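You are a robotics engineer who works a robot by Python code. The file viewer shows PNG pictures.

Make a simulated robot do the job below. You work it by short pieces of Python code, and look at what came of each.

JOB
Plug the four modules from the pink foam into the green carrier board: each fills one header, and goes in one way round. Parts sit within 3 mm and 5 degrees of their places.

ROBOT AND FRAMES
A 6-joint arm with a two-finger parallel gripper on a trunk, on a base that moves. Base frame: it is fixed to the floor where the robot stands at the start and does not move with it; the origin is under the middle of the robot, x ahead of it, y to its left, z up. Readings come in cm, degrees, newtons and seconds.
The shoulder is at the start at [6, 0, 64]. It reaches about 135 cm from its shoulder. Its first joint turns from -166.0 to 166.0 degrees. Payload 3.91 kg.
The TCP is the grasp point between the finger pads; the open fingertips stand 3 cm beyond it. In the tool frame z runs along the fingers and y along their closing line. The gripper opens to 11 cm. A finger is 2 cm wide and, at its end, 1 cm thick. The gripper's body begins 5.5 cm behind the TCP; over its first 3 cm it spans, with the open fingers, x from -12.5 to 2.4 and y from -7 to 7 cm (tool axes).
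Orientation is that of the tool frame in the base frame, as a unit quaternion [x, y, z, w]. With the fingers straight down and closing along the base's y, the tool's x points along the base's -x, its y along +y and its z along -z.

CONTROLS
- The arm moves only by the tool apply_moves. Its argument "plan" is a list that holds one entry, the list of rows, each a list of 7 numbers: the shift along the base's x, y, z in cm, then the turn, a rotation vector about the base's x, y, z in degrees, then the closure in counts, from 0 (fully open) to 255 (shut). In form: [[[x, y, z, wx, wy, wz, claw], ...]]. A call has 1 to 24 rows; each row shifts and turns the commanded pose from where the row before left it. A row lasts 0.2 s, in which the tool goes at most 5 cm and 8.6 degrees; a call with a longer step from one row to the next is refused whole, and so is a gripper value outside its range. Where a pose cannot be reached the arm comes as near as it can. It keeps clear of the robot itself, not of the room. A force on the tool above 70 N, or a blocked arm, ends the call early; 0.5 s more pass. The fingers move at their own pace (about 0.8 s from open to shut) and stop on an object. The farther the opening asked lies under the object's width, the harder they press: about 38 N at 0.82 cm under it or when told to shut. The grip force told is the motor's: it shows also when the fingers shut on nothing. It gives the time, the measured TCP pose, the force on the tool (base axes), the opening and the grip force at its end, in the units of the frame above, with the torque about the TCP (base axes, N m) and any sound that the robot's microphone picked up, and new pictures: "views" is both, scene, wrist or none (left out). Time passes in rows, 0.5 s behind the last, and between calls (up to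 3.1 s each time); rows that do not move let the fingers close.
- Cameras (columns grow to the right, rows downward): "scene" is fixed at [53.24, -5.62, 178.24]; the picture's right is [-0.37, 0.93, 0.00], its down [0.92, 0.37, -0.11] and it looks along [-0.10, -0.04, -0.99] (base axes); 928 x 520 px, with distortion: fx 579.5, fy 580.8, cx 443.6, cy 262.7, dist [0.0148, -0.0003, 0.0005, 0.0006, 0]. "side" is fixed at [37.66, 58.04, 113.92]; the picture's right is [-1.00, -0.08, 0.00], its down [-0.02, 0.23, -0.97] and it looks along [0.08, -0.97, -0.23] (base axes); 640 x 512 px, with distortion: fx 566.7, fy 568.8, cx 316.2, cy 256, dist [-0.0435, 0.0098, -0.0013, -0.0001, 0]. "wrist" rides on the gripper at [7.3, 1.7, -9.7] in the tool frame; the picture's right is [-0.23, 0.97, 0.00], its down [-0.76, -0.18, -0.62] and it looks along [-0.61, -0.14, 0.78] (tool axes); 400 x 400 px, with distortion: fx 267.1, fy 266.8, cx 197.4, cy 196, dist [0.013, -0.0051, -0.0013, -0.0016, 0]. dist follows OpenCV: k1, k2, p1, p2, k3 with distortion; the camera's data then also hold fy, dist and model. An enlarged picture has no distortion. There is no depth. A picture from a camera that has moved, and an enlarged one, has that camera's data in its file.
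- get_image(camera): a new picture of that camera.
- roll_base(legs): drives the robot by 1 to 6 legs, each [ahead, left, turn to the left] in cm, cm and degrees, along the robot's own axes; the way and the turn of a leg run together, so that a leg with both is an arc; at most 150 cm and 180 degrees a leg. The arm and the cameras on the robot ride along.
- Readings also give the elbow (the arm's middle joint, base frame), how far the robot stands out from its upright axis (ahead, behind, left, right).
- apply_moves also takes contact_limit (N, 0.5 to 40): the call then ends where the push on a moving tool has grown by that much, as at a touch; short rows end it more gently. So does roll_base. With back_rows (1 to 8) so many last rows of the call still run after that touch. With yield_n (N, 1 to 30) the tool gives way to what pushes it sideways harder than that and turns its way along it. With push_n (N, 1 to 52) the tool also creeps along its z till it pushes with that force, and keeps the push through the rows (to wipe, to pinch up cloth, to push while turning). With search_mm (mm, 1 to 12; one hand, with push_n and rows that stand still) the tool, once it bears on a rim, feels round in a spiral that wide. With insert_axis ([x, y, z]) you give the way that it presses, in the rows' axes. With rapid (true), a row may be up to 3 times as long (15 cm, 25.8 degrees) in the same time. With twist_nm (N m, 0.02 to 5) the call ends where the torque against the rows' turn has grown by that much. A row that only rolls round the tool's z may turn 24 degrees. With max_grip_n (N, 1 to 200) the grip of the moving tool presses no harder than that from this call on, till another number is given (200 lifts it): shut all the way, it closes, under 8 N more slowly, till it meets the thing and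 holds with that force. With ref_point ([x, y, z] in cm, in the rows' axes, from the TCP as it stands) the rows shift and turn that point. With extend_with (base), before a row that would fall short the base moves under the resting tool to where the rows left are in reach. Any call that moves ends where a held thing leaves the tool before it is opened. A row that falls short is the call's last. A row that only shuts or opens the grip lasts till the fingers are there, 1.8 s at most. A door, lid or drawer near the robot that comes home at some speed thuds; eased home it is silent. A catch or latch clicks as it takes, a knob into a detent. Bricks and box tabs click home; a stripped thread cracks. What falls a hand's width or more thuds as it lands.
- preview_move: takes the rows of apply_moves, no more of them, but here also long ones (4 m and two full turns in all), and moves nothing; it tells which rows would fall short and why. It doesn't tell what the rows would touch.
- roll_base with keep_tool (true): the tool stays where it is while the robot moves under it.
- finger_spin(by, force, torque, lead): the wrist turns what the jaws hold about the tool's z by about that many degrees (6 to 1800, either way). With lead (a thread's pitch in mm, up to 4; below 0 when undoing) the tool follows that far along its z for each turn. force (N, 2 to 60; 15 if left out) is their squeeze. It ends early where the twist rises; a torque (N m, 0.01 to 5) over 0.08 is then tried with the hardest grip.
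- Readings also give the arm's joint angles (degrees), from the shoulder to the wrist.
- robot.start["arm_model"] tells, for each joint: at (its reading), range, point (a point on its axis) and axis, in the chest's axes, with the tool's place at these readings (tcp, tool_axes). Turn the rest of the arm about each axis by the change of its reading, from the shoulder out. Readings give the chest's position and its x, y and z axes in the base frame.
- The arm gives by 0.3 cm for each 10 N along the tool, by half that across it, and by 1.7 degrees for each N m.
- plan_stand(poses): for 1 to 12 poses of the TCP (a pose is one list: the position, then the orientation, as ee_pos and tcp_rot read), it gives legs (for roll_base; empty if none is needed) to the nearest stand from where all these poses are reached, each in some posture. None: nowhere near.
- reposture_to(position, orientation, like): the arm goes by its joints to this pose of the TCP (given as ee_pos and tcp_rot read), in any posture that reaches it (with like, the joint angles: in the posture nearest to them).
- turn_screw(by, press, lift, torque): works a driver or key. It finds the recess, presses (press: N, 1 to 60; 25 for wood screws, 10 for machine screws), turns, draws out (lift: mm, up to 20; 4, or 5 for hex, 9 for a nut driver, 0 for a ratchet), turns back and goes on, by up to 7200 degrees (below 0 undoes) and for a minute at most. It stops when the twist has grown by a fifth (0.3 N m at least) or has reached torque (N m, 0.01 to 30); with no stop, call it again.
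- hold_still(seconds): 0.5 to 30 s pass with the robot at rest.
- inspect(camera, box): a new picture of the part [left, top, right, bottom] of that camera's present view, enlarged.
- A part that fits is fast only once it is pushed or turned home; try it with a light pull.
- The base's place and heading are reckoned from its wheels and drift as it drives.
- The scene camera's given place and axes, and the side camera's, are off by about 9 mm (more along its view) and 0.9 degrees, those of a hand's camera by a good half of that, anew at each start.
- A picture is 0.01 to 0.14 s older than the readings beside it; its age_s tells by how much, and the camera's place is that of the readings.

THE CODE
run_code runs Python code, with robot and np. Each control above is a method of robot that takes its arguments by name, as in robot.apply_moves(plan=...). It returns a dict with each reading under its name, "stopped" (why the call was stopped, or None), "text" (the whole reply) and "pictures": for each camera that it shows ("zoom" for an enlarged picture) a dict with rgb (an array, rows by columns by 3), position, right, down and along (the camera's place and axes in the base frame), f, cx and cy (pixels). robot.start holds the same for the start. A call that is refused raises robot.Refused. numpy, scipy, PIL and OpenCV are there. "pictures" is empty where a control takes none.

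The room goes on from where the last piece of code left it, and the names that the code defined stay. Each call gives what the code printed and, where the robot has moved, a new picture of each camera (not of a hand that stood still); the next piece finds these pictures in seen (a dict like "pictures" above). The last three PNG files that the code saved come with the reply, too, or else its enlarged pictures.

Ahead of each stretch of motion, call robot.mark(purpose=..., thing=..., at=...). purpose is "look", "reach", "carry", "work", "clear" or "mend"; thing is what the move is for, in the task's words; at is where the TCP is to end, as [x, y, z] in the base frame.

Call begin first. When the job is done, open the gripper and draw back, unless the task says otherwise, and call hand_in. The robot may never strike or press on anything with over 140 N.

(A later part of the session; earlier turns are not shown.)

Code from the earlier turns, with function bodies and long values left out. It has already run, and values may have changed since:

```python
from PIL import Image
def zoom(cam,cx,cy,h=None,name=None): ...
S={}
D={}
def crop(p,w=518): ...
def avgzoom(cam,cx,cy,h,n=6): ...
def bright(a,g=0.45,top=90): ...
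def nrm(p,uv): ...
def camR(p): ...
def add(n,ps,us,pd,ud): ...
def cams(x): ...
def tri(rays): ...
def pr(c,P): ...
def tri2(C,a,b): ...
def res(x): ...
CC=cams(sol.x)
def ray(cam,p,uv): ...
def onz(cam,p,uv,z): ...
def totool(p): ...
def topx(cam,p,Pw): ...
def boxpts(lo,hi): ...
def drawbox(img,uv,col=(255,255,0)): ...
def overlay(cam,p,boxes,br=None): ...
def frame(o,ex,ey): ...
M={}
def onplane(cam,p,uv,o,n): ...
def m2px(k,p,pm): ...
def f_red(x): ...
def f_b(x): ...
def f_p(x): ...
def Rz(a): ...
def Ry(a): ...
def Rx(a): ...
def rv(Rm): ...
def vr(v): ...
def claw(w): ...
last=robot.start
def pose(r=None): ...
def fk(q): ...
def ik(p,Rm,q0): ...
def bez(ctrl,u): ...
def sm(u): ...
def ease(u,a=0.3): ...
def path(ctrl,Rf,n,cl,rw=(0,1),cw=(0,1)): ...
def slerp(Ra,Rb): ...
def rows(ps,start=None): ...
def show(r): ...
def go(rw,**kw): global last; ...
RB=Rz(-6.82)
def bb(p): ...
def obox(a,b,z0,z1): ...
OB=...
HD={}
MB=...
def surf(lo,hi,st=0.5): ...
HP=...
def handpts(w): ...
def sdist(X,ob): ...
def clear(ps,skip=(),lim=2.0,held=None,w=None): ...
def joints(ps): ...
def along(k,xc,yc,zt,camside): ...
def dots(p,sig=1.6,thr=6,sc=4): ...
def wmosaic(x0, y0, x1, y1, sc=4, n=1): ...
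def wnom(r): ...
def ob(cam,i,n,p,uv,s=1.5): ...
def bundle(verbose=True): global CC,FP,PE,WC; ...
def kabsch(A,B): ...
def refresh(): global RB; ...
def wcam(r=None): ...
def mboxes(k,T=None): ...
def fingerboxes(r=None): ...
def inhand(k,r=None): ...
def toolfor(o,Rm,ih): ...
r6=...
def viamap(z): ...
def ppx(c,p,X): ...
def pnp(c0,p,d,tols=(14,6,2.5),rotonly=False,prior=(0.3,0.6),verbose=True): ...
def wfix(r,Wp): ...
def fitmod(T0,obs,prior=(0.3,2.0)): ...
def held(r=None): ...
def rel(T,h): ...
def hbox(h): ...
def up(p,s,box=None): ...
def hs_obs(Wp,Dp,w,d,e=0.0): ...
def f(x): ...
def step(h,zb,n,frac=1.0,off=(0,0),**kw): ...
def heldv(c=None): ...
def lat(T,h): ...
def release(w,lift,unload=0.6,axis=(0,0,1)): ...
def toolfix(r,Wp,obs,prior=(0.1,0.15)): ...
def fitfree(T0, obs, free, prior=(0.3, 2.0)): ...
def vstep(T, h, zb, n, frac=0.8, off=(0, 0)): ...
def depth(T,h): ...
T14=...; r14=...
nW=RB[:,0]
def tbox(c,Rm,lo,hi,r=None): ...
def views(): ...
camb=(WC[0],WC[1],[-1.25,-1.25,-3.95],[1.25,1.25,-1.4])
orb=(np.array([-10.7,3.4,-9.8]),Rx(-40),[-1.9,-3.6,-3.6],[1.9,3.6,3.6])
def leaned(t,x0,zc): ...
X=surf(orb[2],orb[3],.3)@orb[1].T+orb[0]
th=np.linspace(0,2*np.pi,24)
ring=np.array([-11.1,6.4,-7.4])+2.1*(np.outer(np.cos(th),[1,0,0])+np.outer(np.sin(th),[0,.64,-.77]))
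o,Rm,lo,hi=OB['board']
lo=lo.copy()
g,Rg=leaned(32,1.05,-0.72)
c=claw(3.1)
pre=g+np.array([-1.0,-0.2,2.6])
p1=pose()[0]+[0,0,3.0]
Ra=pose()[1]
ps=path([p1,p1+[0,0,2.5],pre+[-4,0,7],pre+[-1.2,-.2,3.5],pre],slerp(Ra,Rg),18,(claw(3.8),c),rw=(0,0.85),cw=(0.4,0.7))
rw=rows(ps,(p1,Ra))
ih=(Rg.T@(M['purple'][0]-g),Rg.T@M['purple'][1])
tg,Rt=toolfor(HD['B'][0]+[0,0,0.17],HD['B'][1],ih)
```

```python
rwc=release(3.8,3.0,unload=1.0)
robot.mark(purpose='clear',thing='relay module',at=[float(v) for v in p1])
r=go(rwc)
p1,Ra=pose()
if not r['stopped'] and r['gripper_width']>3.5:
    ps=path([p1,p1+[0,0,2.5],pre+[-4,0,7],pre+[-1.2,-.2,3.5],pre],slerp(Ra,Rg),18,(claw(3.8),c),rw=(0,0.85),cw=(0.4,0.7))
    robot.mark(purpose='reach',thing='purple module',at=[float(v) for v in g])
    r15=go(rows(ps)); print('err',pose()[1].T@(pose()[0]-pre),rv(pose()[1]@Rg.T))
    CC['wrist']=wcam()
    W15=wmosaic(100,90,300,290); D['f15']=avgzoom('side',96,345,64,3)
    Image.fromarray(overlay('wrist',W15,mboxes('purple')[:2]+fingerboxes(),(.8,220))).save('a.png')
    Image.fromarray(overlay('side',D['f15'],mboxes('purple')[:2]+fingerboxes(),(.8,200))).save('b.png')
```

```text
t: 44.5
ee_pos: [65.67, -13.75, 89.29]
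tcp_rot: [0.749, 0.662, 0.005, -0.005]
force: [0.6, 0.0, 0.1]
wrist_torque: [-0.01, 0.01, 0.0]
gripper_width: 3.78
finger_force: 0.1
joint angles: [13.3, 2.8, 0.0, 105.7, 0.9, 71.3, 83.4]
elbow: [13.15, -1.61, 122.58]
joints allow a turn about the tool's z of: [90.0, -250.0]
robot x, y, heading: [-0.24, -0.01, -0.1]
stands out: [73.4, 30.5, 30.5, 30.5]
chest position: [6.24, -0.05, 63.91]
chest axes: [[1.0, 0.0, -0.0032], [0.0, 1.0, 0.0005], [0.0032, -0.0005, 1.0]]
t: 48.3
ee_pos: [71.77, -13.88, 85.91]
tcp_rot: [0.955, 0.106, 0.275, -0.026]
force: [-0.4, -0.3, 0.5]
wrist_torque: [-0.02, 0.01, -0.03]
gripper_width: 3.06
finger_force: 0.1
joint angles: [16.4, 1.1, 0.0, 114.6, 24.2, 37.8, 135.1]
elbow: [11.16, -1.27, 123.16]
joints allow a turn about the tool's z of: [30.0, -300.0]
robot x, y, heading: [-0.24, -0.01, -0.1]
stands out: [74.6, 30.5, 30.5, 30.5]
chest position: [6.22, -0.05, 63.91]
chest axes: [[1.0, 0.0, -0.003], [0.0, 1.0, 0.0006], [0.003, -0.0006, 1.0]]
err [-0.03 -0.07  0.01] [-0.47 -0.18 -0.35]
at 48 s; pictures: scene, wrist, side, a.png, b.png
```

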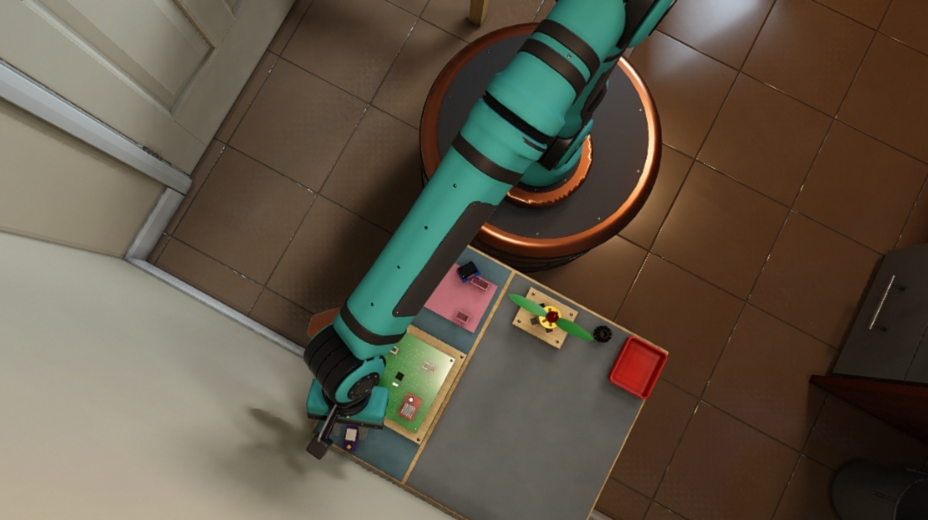

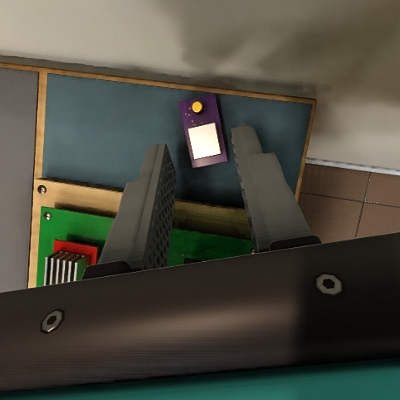

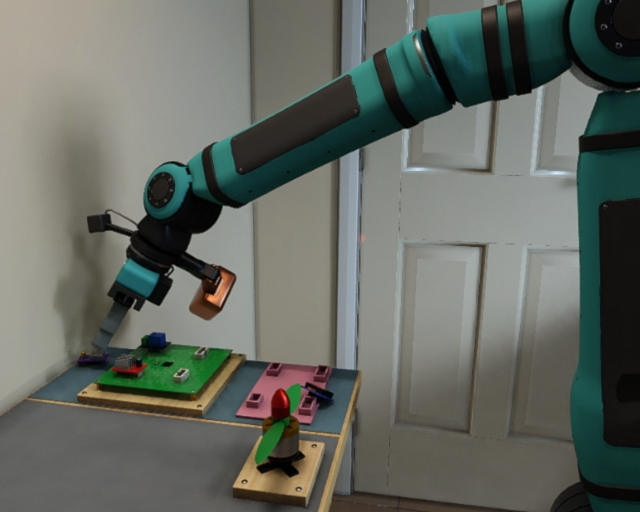

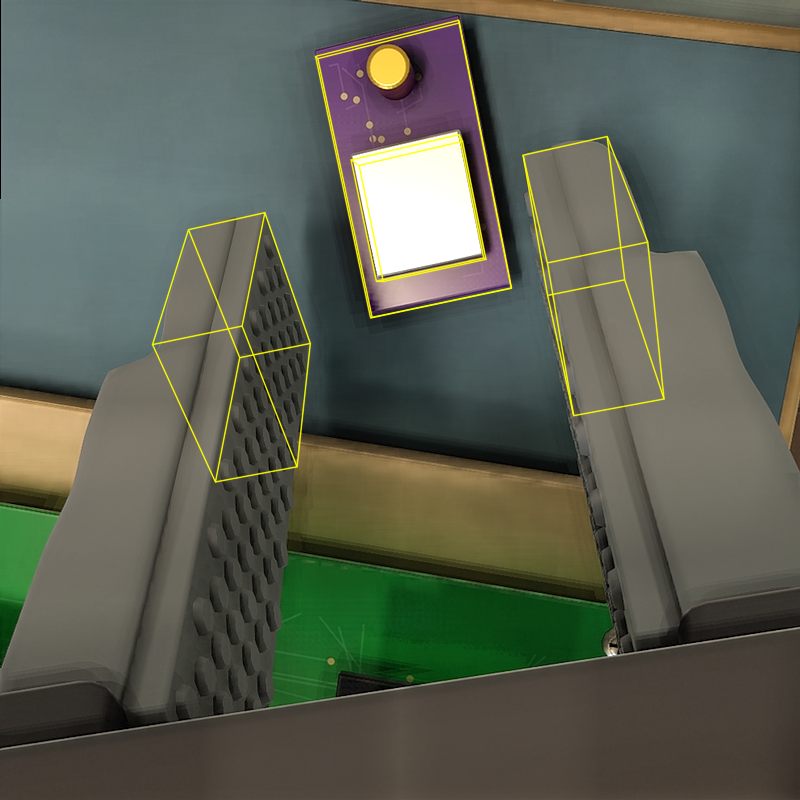

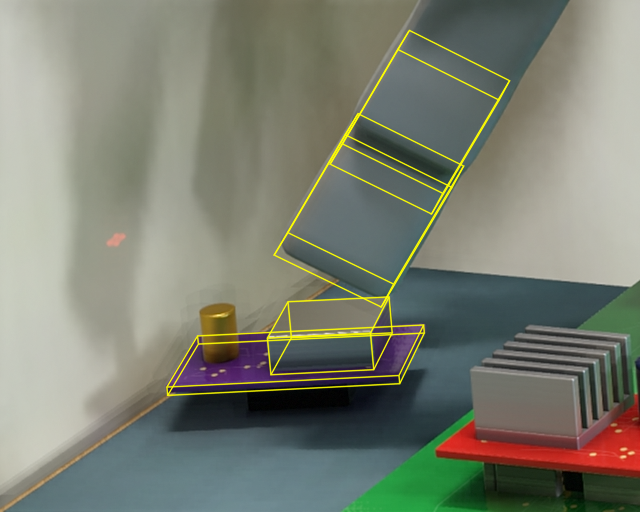

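```python
ps=path([pose()[0],g+[0,0,1],g],slerp(pose()[1],Rg),7,(c,c))
r=go(rows(ps),contact_limit=4)
print('err',pose()[1].T@(pose()[0]-g),rv(pose()[1]@Rg.T))
if not r['stopped']:
    r=go([[0,0,0,0,0,0,255]])
r16=last; CC['wrist']=wcam()
W16=wmosaic(120,90,280,250); D['f16']=avgzoom('side',96,352,44,3)
Image.fromarray(overlay('wrist',W16,mboxes('purple')[:2],(.8,220))).save('a.png')
Image.fromarray(overlay('side',D['f16'],mboxes('purple')[:1]+fingerboxes(),(.8,200))).save('b.png')
```

```text
t: 50.2
ee_pos: [72.81, -13.66, 83.46]
tcp_rot: [0.955, 0.11, 0.272, -0.032]
force: [-0.4, -0.1, -0.4]
wrist_torque: [-0.01, 0.0, -0.02]
gripper_width: 3.06
finger_force: 0.1
joint angles: [16.1, 3.1, 0.0, 115.1, 26.2, 36.0, 132.8]
elbow: [13.68, -2.5, 122.86]
joints allow a turn about the tool's z of: [40.0, -300.0]
robot x, y, heading: [-0.24, -0.01, -0.1]
stands out: [75.7, 30.5, 30.5, 30.5]
chest position: [6.23, -0.05, 63.91]
chest axes: [[1.0, 0.0, -0.0032], [0.0, 1.0, 0.0006], [0.0032, -0.0006, 1.0]]
err [ 0.08 -0.08 -0.09] [0.03 0.21 0.29]
t: 50.8
ee_pos: [72.76, -13.66, 83.43]
tcp_rot: [0.955, 0.11, 0.272, -0.032]
force: [-0.1, -1.1, -0.2]
mean force: [0.14, 0.2, 0.5]
wrist_torque: [0.01, -0.02, -0.02]
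gripper_width: 2.06
finger_force: 37.5
joint angles: [16.2, 3.1, 0.0, 115.2, 26.2, 36.0, 132.8]
elbow: [13.26, -2.49, 122.76]
joints allow a turn about the tool's z of: [40.0, -300.0]
robot x, y, heading: [-0.24, -0.01, -0.1]
stands out: [75.6, 30.5, 30.5, 30.5]
chest position: [6.23, -0.05, 63.91]
chest axes: [[1.0, 0.0, -0.0031], [0.0, 1.0, 0.0006], [0.0031, -0.0006, 1.0]]
at 51 s; pictures: scene, wrist, side, a.png, b.png
```

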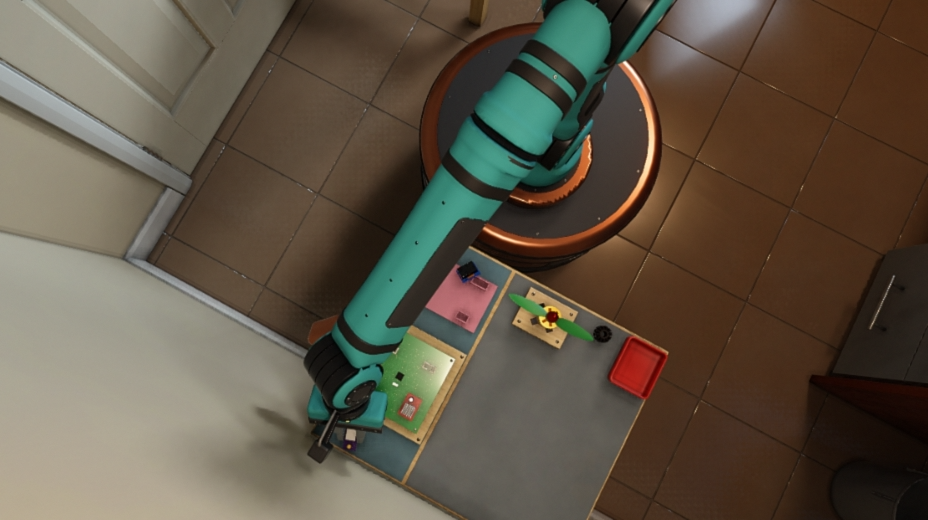

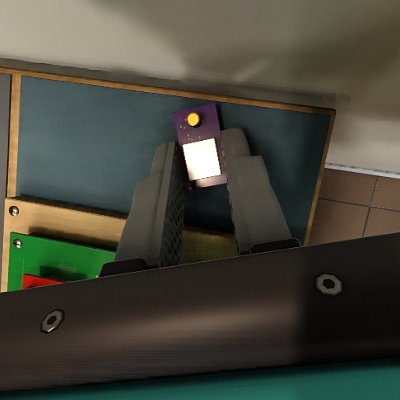

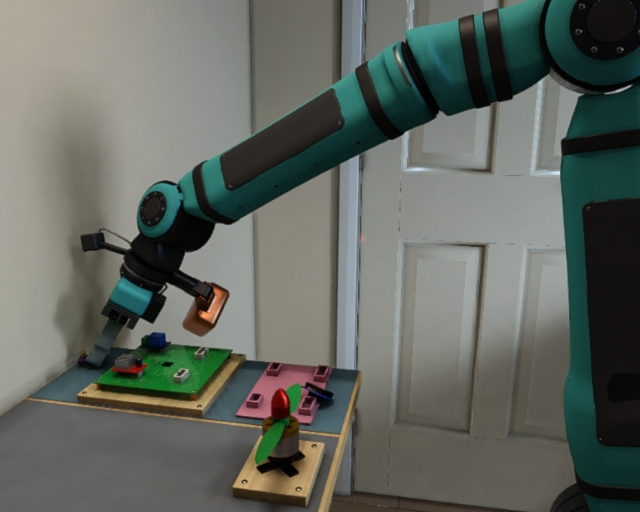

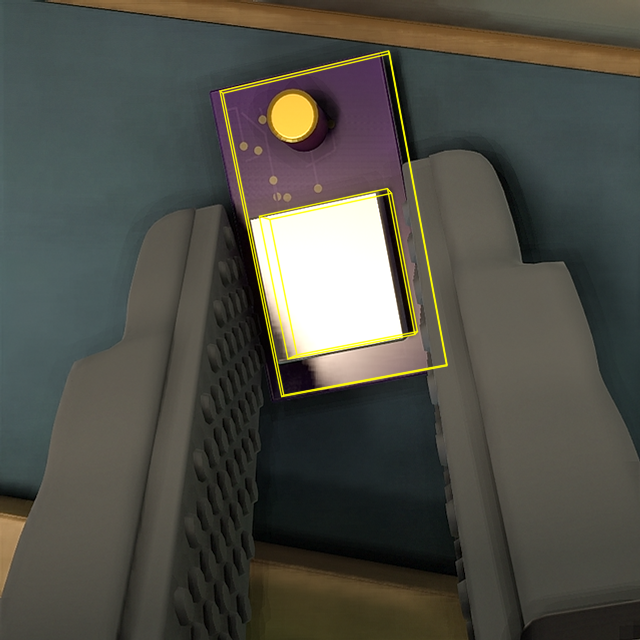

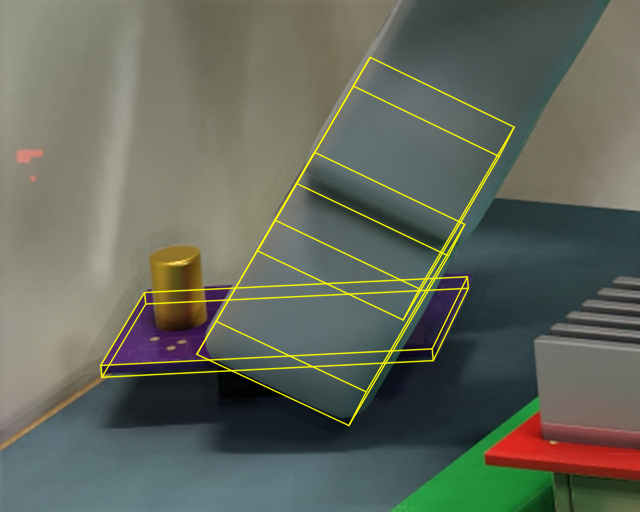

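```python
IH=inhand('purple'); IH=(IH[0]*[1,0,1],IH[1]); print(IH[0],rv(IH[1]))
Mpur0=M.pop('purple')
tg,Rt=toolfor(HD['B'][0]+[0,0,0.92+0.5],HD['B'][1],IH)
p0,Ra=pose()
ps=path([p0,p0+[-1.0,0,7],p0+[-2,0.5,9],tg+[2,-1,4.5],tg+[0,0,2.5],tg],slerp(Ra,Rt),19,(255,255),rw=(0.2,0.92))
rw=rows(ps); print(np.abs(np.array(rw)).max(0)); joints(ps); clear(ps,held=('purple',*IH),w=2.17,lim=2.5)
pv=robot.preview_move(plan=[rw])['text']; print(pv)
```

```text
[0.26 0.   3.04] [  0.02 148.41  -1.47]
[  1.45   0.71   1.4    0.05   0.09   6.41 255.  ]
q end [ 19.03  -1.03   0.   116.02  31.61  75.87  67.07] min [ 15.98  -2.49   0.   111.61  24.76  36.1   67.07] max [ 19.74   3.41   0.   116.02  34.05  76.27 134.63] step [0.78 0.69 0.   0.81 2.27 4.16 6.96] elbow [  9.36  -1.2  123.35]
[(0.16, ('held', 'table'), 0), (0.44, ('fingers', 'table'), 0), (0.51, ('held', 'hB'), 18), (0.57, ('held', 'wall'), 0), (0.94, ('fingers', 'hB'), 18), (1.29, ('cam', 'wall'), 0), (1.46, ('held', 'board'), 18), (1.48, ('orange', 'wood'), 0), (1.51, ('fingers', 'wall'), 0), (1.67, ('fingers', 'usb'), 0), (1.7, ('bbox', 'relay1'), 0), (1.7, ('fingers', 'board'), 18), (1.76, ('orange', 'table'), 0), (1.87, ('fingers', 'wood'), 0), (2.04, ('orange', 'board'), 0), (2.05, ('held', 'wood'), 1), (2.21, ('bbox', 'relay2'), 0)]
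every row is in reach
at 51 s; pictures: scene, wrist, side
```

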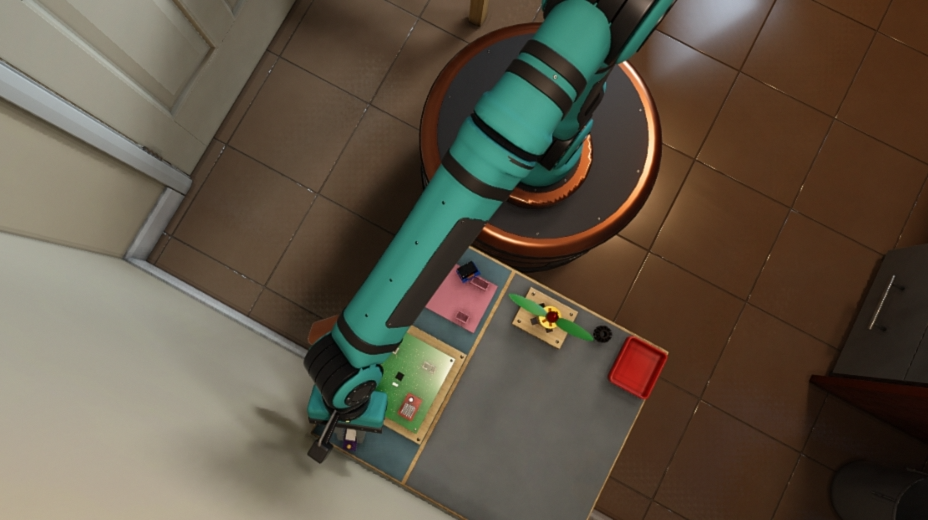

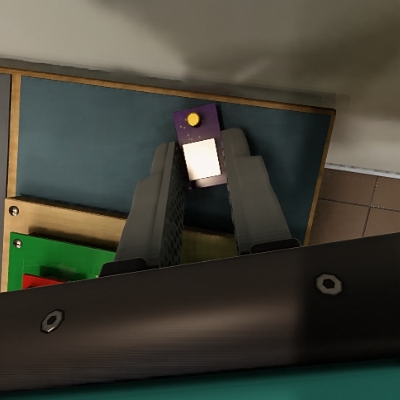

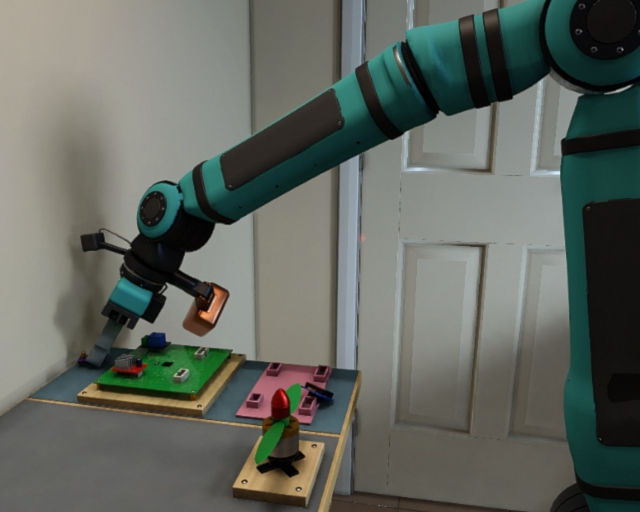

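```python
robot.mark(purpose='carry',thing='purple module',at=[float(v) for v in tg])
r17=go(rw); print('err',pose()[0]-tg,rv(pose()[1]@Rt.T))
if not r17['stopped']:
    W17=wmosaic(90,60,330,270); CC['wrist']=wfix(r17,W17)
    Image.fromarray(bright(W17['rgb'],.8,230)).save('a.png')
    D['f17']=avgzoom('side',180,366,40,4); Image.fromarray(bright(up(D['f17'],1.6)['rgb'],.6,170)).save('b.png')
    S['f17']=avgzoom('scene',428,367,40,3); Image.fromarray(bright(S['f17']['rgb'],.8,230)).save('c.png')
```

```text
t: 54.9
ee_pos: [59.0, -7.44, 87.06]
tcp_rot: [0.72, 0.637, 0.199, -0.191]
force: [0.5, -0.3, -0.2]
wrist_torque: [0.0, 0.0, 0.0]
gripper_width: 2.06
finger_force: 38.7
joint angles: [19.3, -1.2, 0.0, 116.1, 31.8, 76.3, 66.8]
elbow: [9.34, -1.18, 123.43]
joints allow a turn about the tool's z of: [100.0, -240.0]
robot x, y, heading: [-0.24, -0.01, -0.1]
stands out: [66.5, 30.5, 30.5, 30.5]
chest position: [6.21, -0.05, 63.91]
chest axes: [[1.0, 0.0, -0.0028], [0.0, 1.0, 0.0006], [0.0028, -0.0006, 1.0]]
err [-0.02 -0.12  0.09] [0.43 0.13 0.03]
pnp 63 of 102 rms [0.21 0.33] shift [-0.02  0.01 -0.18 -0.12 -0.04  0.03]
at 55 s; pictures: scene, wrist, side, a.png, b.png, c.png
```

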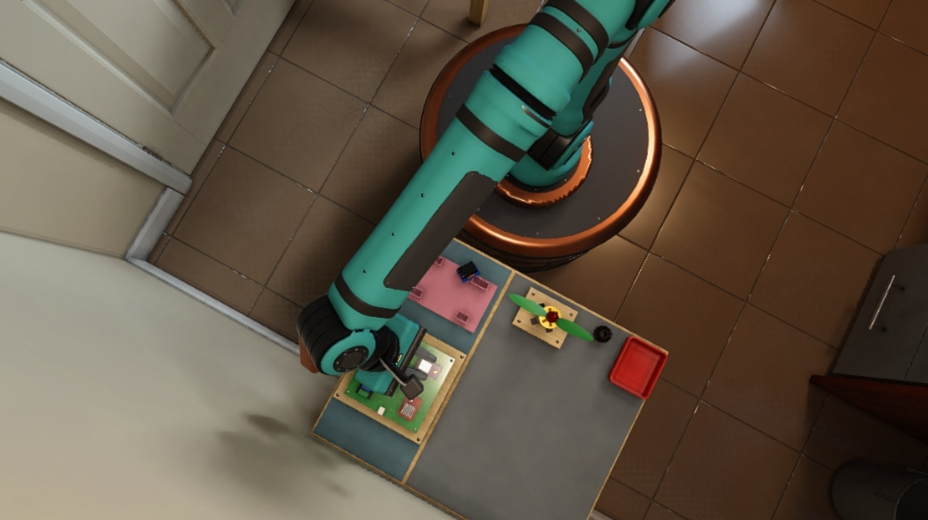

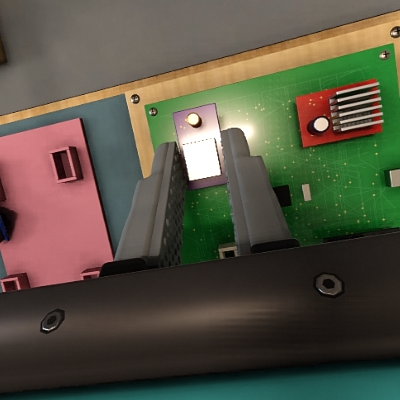

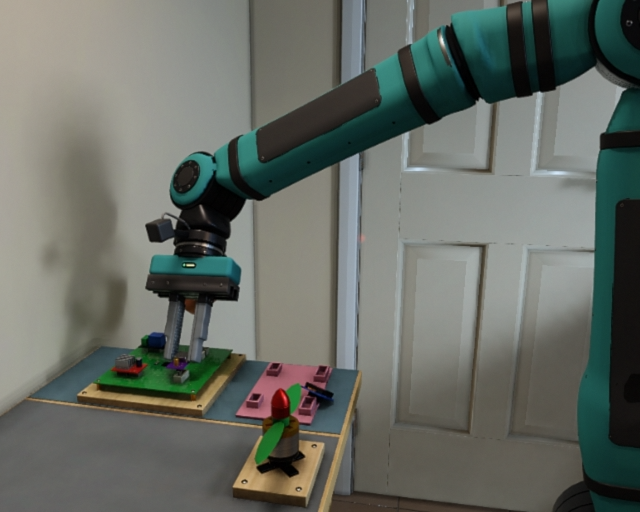

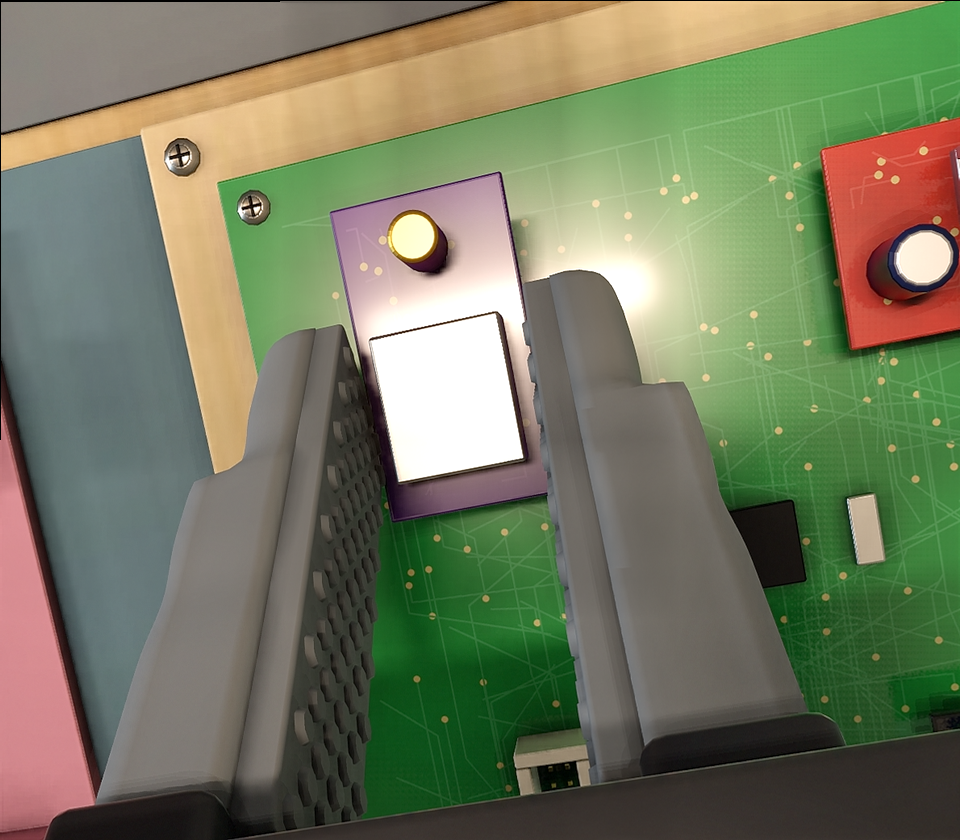

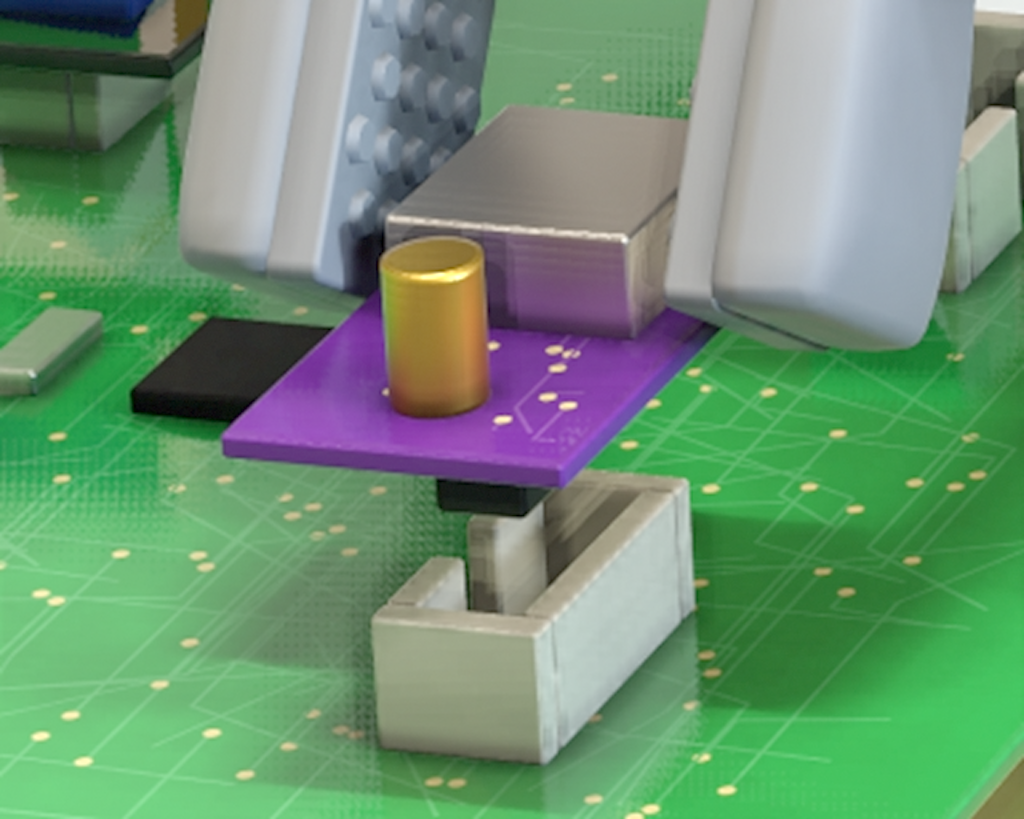

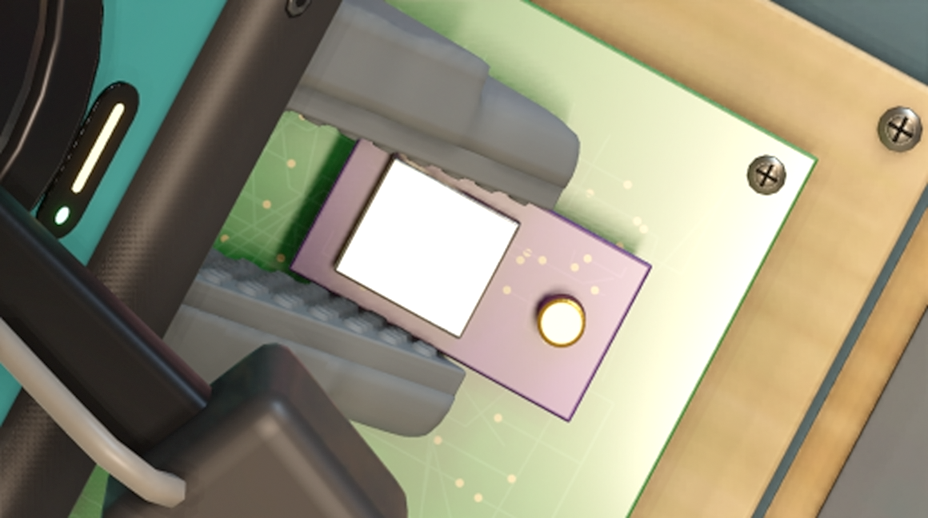

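```python
Q=up(D['f17'],1.6); a_,b_=1.975,1.085
ob17=[('wrist',W17,(-a_,-b_,0),(330,212)),('wrist',W17,(-a_,b_,0),(500,172)),('wrist',W17,(a_,-b_,0),(392,522)),('wrist',W17,(-.28,-.78,.71),(369,338)),('wrist',W17,(-.28,.8,.71),(499,311)),('wrist',W17,(1.48,.8,.71),(526,461)),('wrist',W17,(1.48,-.78,.71),(397,484)),
('scene',S['f17'],(-a_,-b_,0),(652,266)),('scene',S['f17'],(-a_,b_,0),(570,422)),('scene',S['f17'],(a_,b_,0),(291,269)),('scene',S['f17'],(-.28,-.78,.71),(521,222)),('scene',S['f17'],(-.28,.8,.71),(461,339)),('scene',S['f17'],(1.48,.8,.71),(334,271)),('scene',S['f17'],(1.48,-.78,.71),(394,155)),
('side',Q,(-a_,b_,0),(222,437)),('side',Q,(-a_,-b_,0),(563,466)),('side',Q,(-.28,.8,.71),(386,215)),('side',Q,(-.28,-.78,.71),(628,234)),('side',Q,(1.48,.8,.71),(509,105)),('side',Q,(-.85,.3,-.93),(438,511)),('side',Q,(-.85,-.3,-.93),(526,517))]
rel(held(),'B'); T=fitfree(held(),ob17,{(2,.71):.05,(0,-.28):.03,(0,1.48):.03,(1,.8):.03,(1,-.78):.03,(2,-.93):.02}); rel(T,'B')
c_=CC['wrist']; CM=(c_[1].T@(T[0]-c_[0]),c_[1].T@T[1]); MB['purple'][2]=([-.85,-.3,-.93],[.85,.3,-.16])
Image.fromarray(overlay('side',Q,mboxes('purple',T)+hbox('B'),(.6,170))).save('b.png')
Image.fromarray(overlay('scene',S['hB'],hbox('B')+[boxpts([-.9,-.35,-.01],[.9,.35,0])@HD['B'][1].T+HD['B'][0]],(1,255))).save('a.png')
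rw=vstep(T,'B',0.15,3)
```

```text
plug bottom in header frame [ 0.1  -0.01  0.61] turn [-0.18  0.41  0.03]
res [[-0.1, -0.4], [-0.3, -0.2], [0.0, -2.8], [-1.0, 0.4], [-1.1, -0.4], [-0.3, -2.1], [0.2, -0.5], [-1.2, -1.1], [-1.5, -1.7], [-0.7, -1.2], [-1.7, 0.8], [-2.3, -1.0], [-1.5, -1.6], [-0.8, -0.3], [0.7, 0.1], [-0.9, -0.5], [-0.8, 0.4], [-0.1, 0.5], [-0.6, -0.6], [-1.6, -0.3], [0.9, 0.8]]
{(2, 0.71): np.float64(0.729), (0, -0.28): np.float64(-0.274), (0, 1.48): np.float64(1.502), (1, 0.8): np.float64(0.79), (1, -0.78): np.float64(-0.798), (2, -0.93): np.float64(-0.917)}
plug bottom in header frame [ 0.13 -0.03  0.54] turn [-0.75  0.26  0.01]
sum [ 0.01  0.15 -0.37 -0.28 -0.57 -0.01]
at 55 s; pictures: b.png, a.png
```

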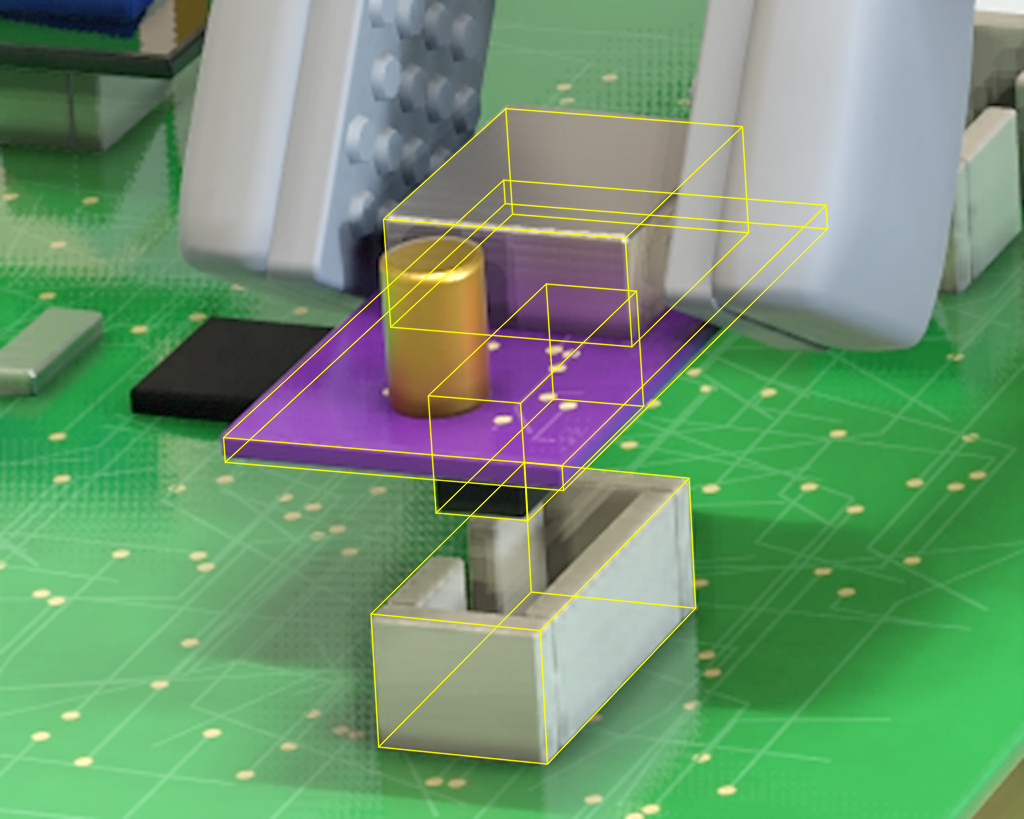

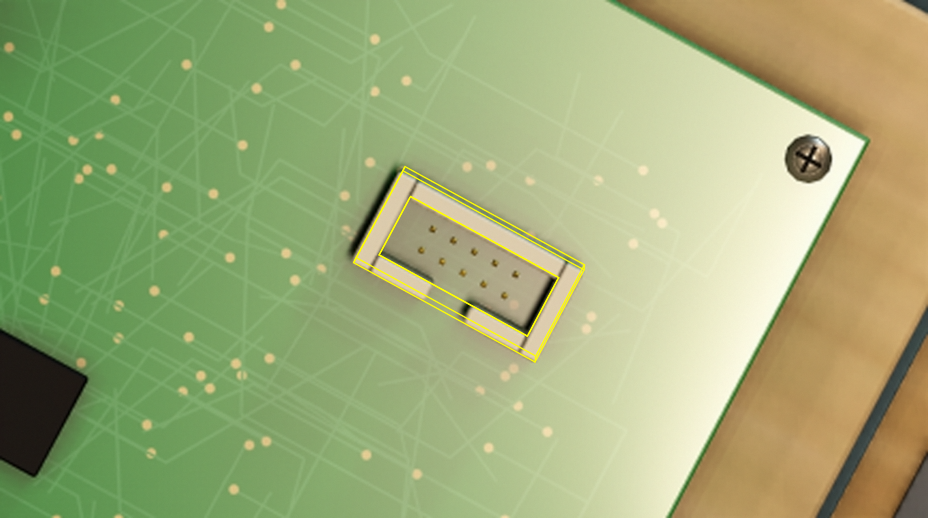

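```python
r18=go(rw)
W18=wmosaic(100,80,330,270); CC['wrist']=wfix(r18,W18); T18=heldv(); rel(T18,'B')
D['f18']=avgzoom('side',180,368,40,4); Q=up(D['f18'],1.6)
S['f18']=avgzoom('scene',428,367,40,3)
Image.fromarray(overlay('side',Q,mboxes('purple',T18)+hbox('B'),(.6,170))).save('a.png'); Image.fromarray(overlay('scene',up(S['f18'],2,(260,100,700,450)),mboxes('purple',T18)[:1],(1,255))).save('b.png')
```

```text
t: 55.9
ee_pos: [59.04, -7.22, 86.65]
tcp_rot: [0.719, 0.639, 0.201, -0.186]
force: [0.0, -0.5, 0.5]
wrist_torque: [0.0, 0.01, 0.03]
gripper_width: 2.06
finger_force: 37.8
joint angles: [19.1, -1.3, 0.0, 116.5, 31.9, 75.3, 66.5]
elbow: [9.06, -1.09, 123.29]
joints allow a turn about the tool's z of: [100.0, -230.0]
robot x, y, heading: [-0.24, -0.01, -0.1]
stands out: [66.5, 30.5, 30.5, 30.5]
chest position: [6.21, -0.05, 63.91]
chest axes: [[1.0, 0.0, -0.0028], [0.0, 1.0, 0.0006], [0.0028, -0.0006, 1.0]]
pnp 57 of 96 rms [0.21 0.22] shift [-0.01 -0.01 -0.14 -0.15 -0.05 -0.08]
plug bottom in header frame [-0.05  0.04  0.15] turn [-0.1   0.01 -0.01]
at 56 s; pictures: scene, wrist, side, a.png, b.png
```

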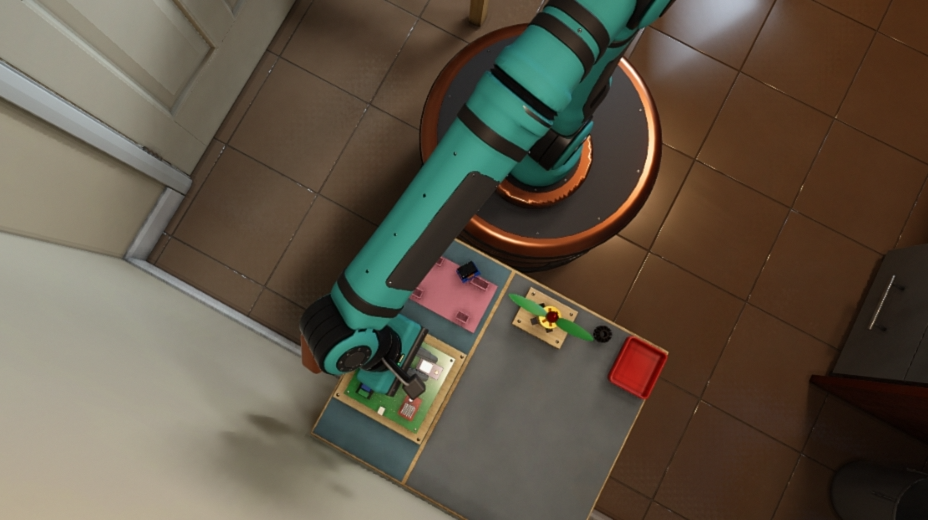

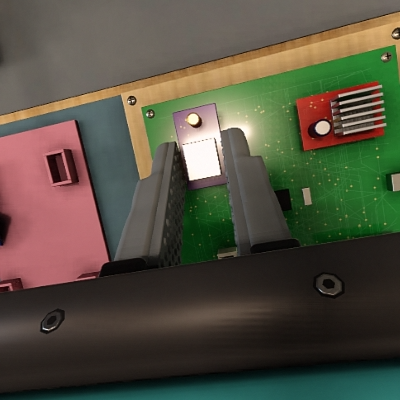

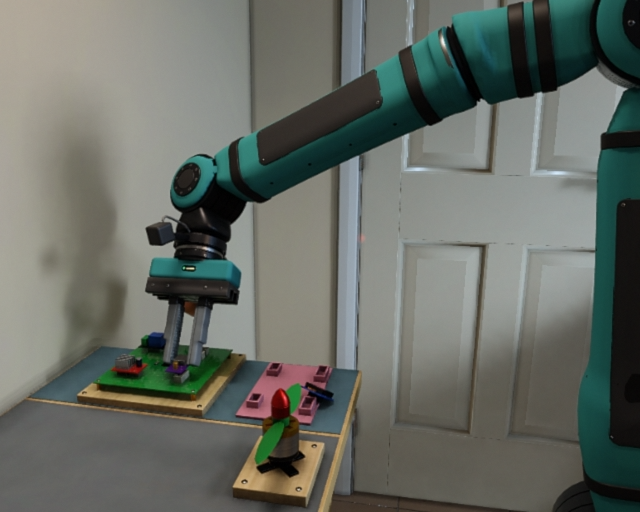

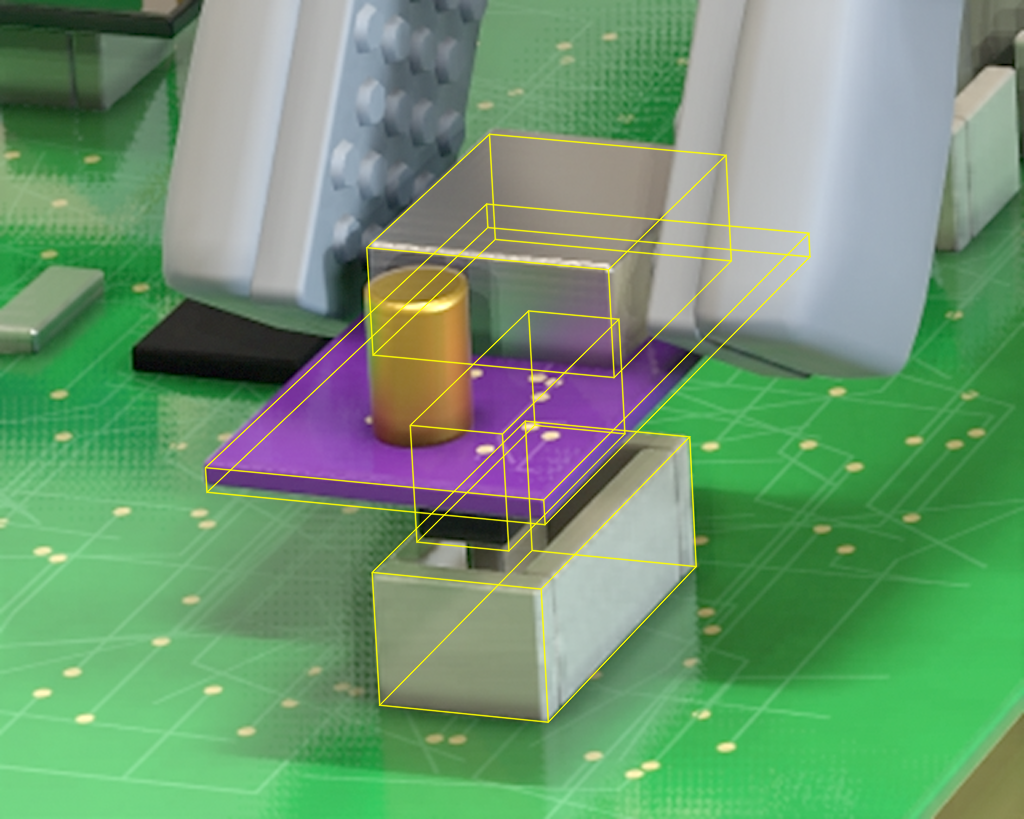

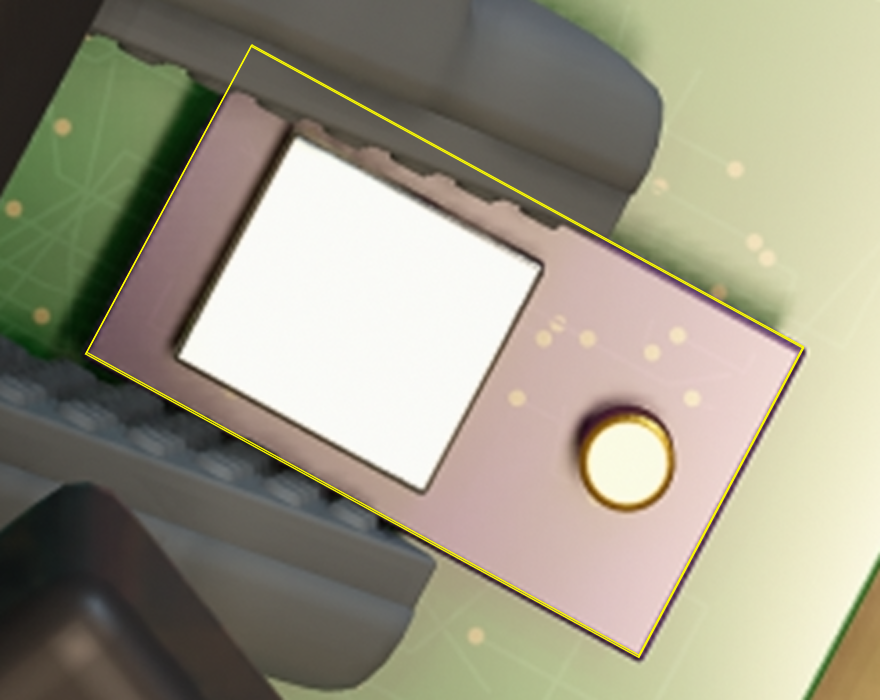

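```python
d=0.9*lat(T18,'B'); print(d)
robot.mark(purpose='work',thing='purple module',at=[float(v) for v in pose()[0]+d+[0,0,-0.9]])
rw=[[float(d[0]),float(d[1]),-0.02,0,0,0,255]]+[[0,0,-0.13,0,0,0,255]]*4
r19=go(rw,contact_limit=7)
W19=wmosaic(100,80,330,270); CC['wrist']=wfix(r19,W19); T19=heldv(); rel(T19,'B')
D['f19']=avgzoom('side',180,370,40,4); Q=up(D['f19'],1.6)
Image.fromarray(overlay('side',Q,mboxes('purple',T19)[:2]+hbox('B'),(.6,170))).save('a.png')
if depth(T19,'B')<-0.16:
    r20=go([[0,0,-0.2,0,0,0,255]]*7,contact_limit=22)
    W20=wmosaic(100,80,330,270); CC['wrist']=wfix(r20,W20); T20=heldv(); rel(T20,'B')
    D['f20']=avgzoom('side',180,370,40,4); Q=up(D['f20'],1.6)
    Image.fromarray(overlay('side',Q,mboxes('purple',T20)[:2]+hbox('B'),(.6,170))).save('b.png')
```

```text
[-0.04 -0.04  0.  ]
t: 57.1
ee_pos: [58.92, -7.25, 86.16]
tcp_rot: [0.719, 0.638, 0.202, -0.185]
force: [1.8, 0.2, 5.7]
wrist_torque: [0.16, -0.07, -0.07]
gripper_width: 2.06
finger_force: 38.1
joint angles: [19.3, -1.2, 0.0, 116.9, 32.1, 75.0, 66.0]
elbow: [9.06, -1.09, 123.29]
joints allow a turn about the tool's z of: [100.0, -230.0]
robot x, y, heading: [-0.24, -0.01, -0.1]
stands out: [66.4, 30.5, 30.5, 30.5]
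chest position: [6.2, -0.04, 63.91]
chest axes: [[1.0, 0.0, -0.0026], [0.0, 1.0, 0.0005], [0.0026, -0.0005, 1.0]]
pnp 58 of 94 rms [0.16 0.14] shift [ 0.05 -0.08  0.03 -0.02 -0.08  0.02]
plug bottom in header frame [ 0.03  0.   -0.17] turn [ 0.04  0.18 -0.05]
t: 58.8
ee_pos: [59.0, -7.36, 85.62]
tcp_rot: [0.718, 0.638, 0.205, -0.188]
force: [-1.7, 3.2, 27.3]
wrist_torque: [0.37, 0.04, 0.03]
gripper_width: 2.06
finger_force: 37.9
joint angles: [19.5, -0.8, 0.0, 117.3, 32.7, 74.6, 65.3]
elbow: [9.57, -1.3, 123.1]
joints allow a turn about the tool's z of: [100.0, -230.0]
robot x, y, heading: [-0.24, -0.01, -0.1]
stands out: [66.4, 30.5, 30.5, 30.5]
chest position: [6.05, -0.11, 63.99]
chest axes: [[1.0, 0.0001, -0.0013], [-0.0001, 1.0, 0.0003], [0.0013, -0.0003, 1.0]]
heard: snap
pnp 55 of 91 rms [0.26 0.31] shift [-0.03 -0.03 -0.1   0.01 -0.07 -0.08]
plug bottom in header frame [ 0.04  0.01 -0.82] turn [ 0.01  0.7  -0.06]
at 59 s; pictures: scene, wrist, side, a.png, b.png
```

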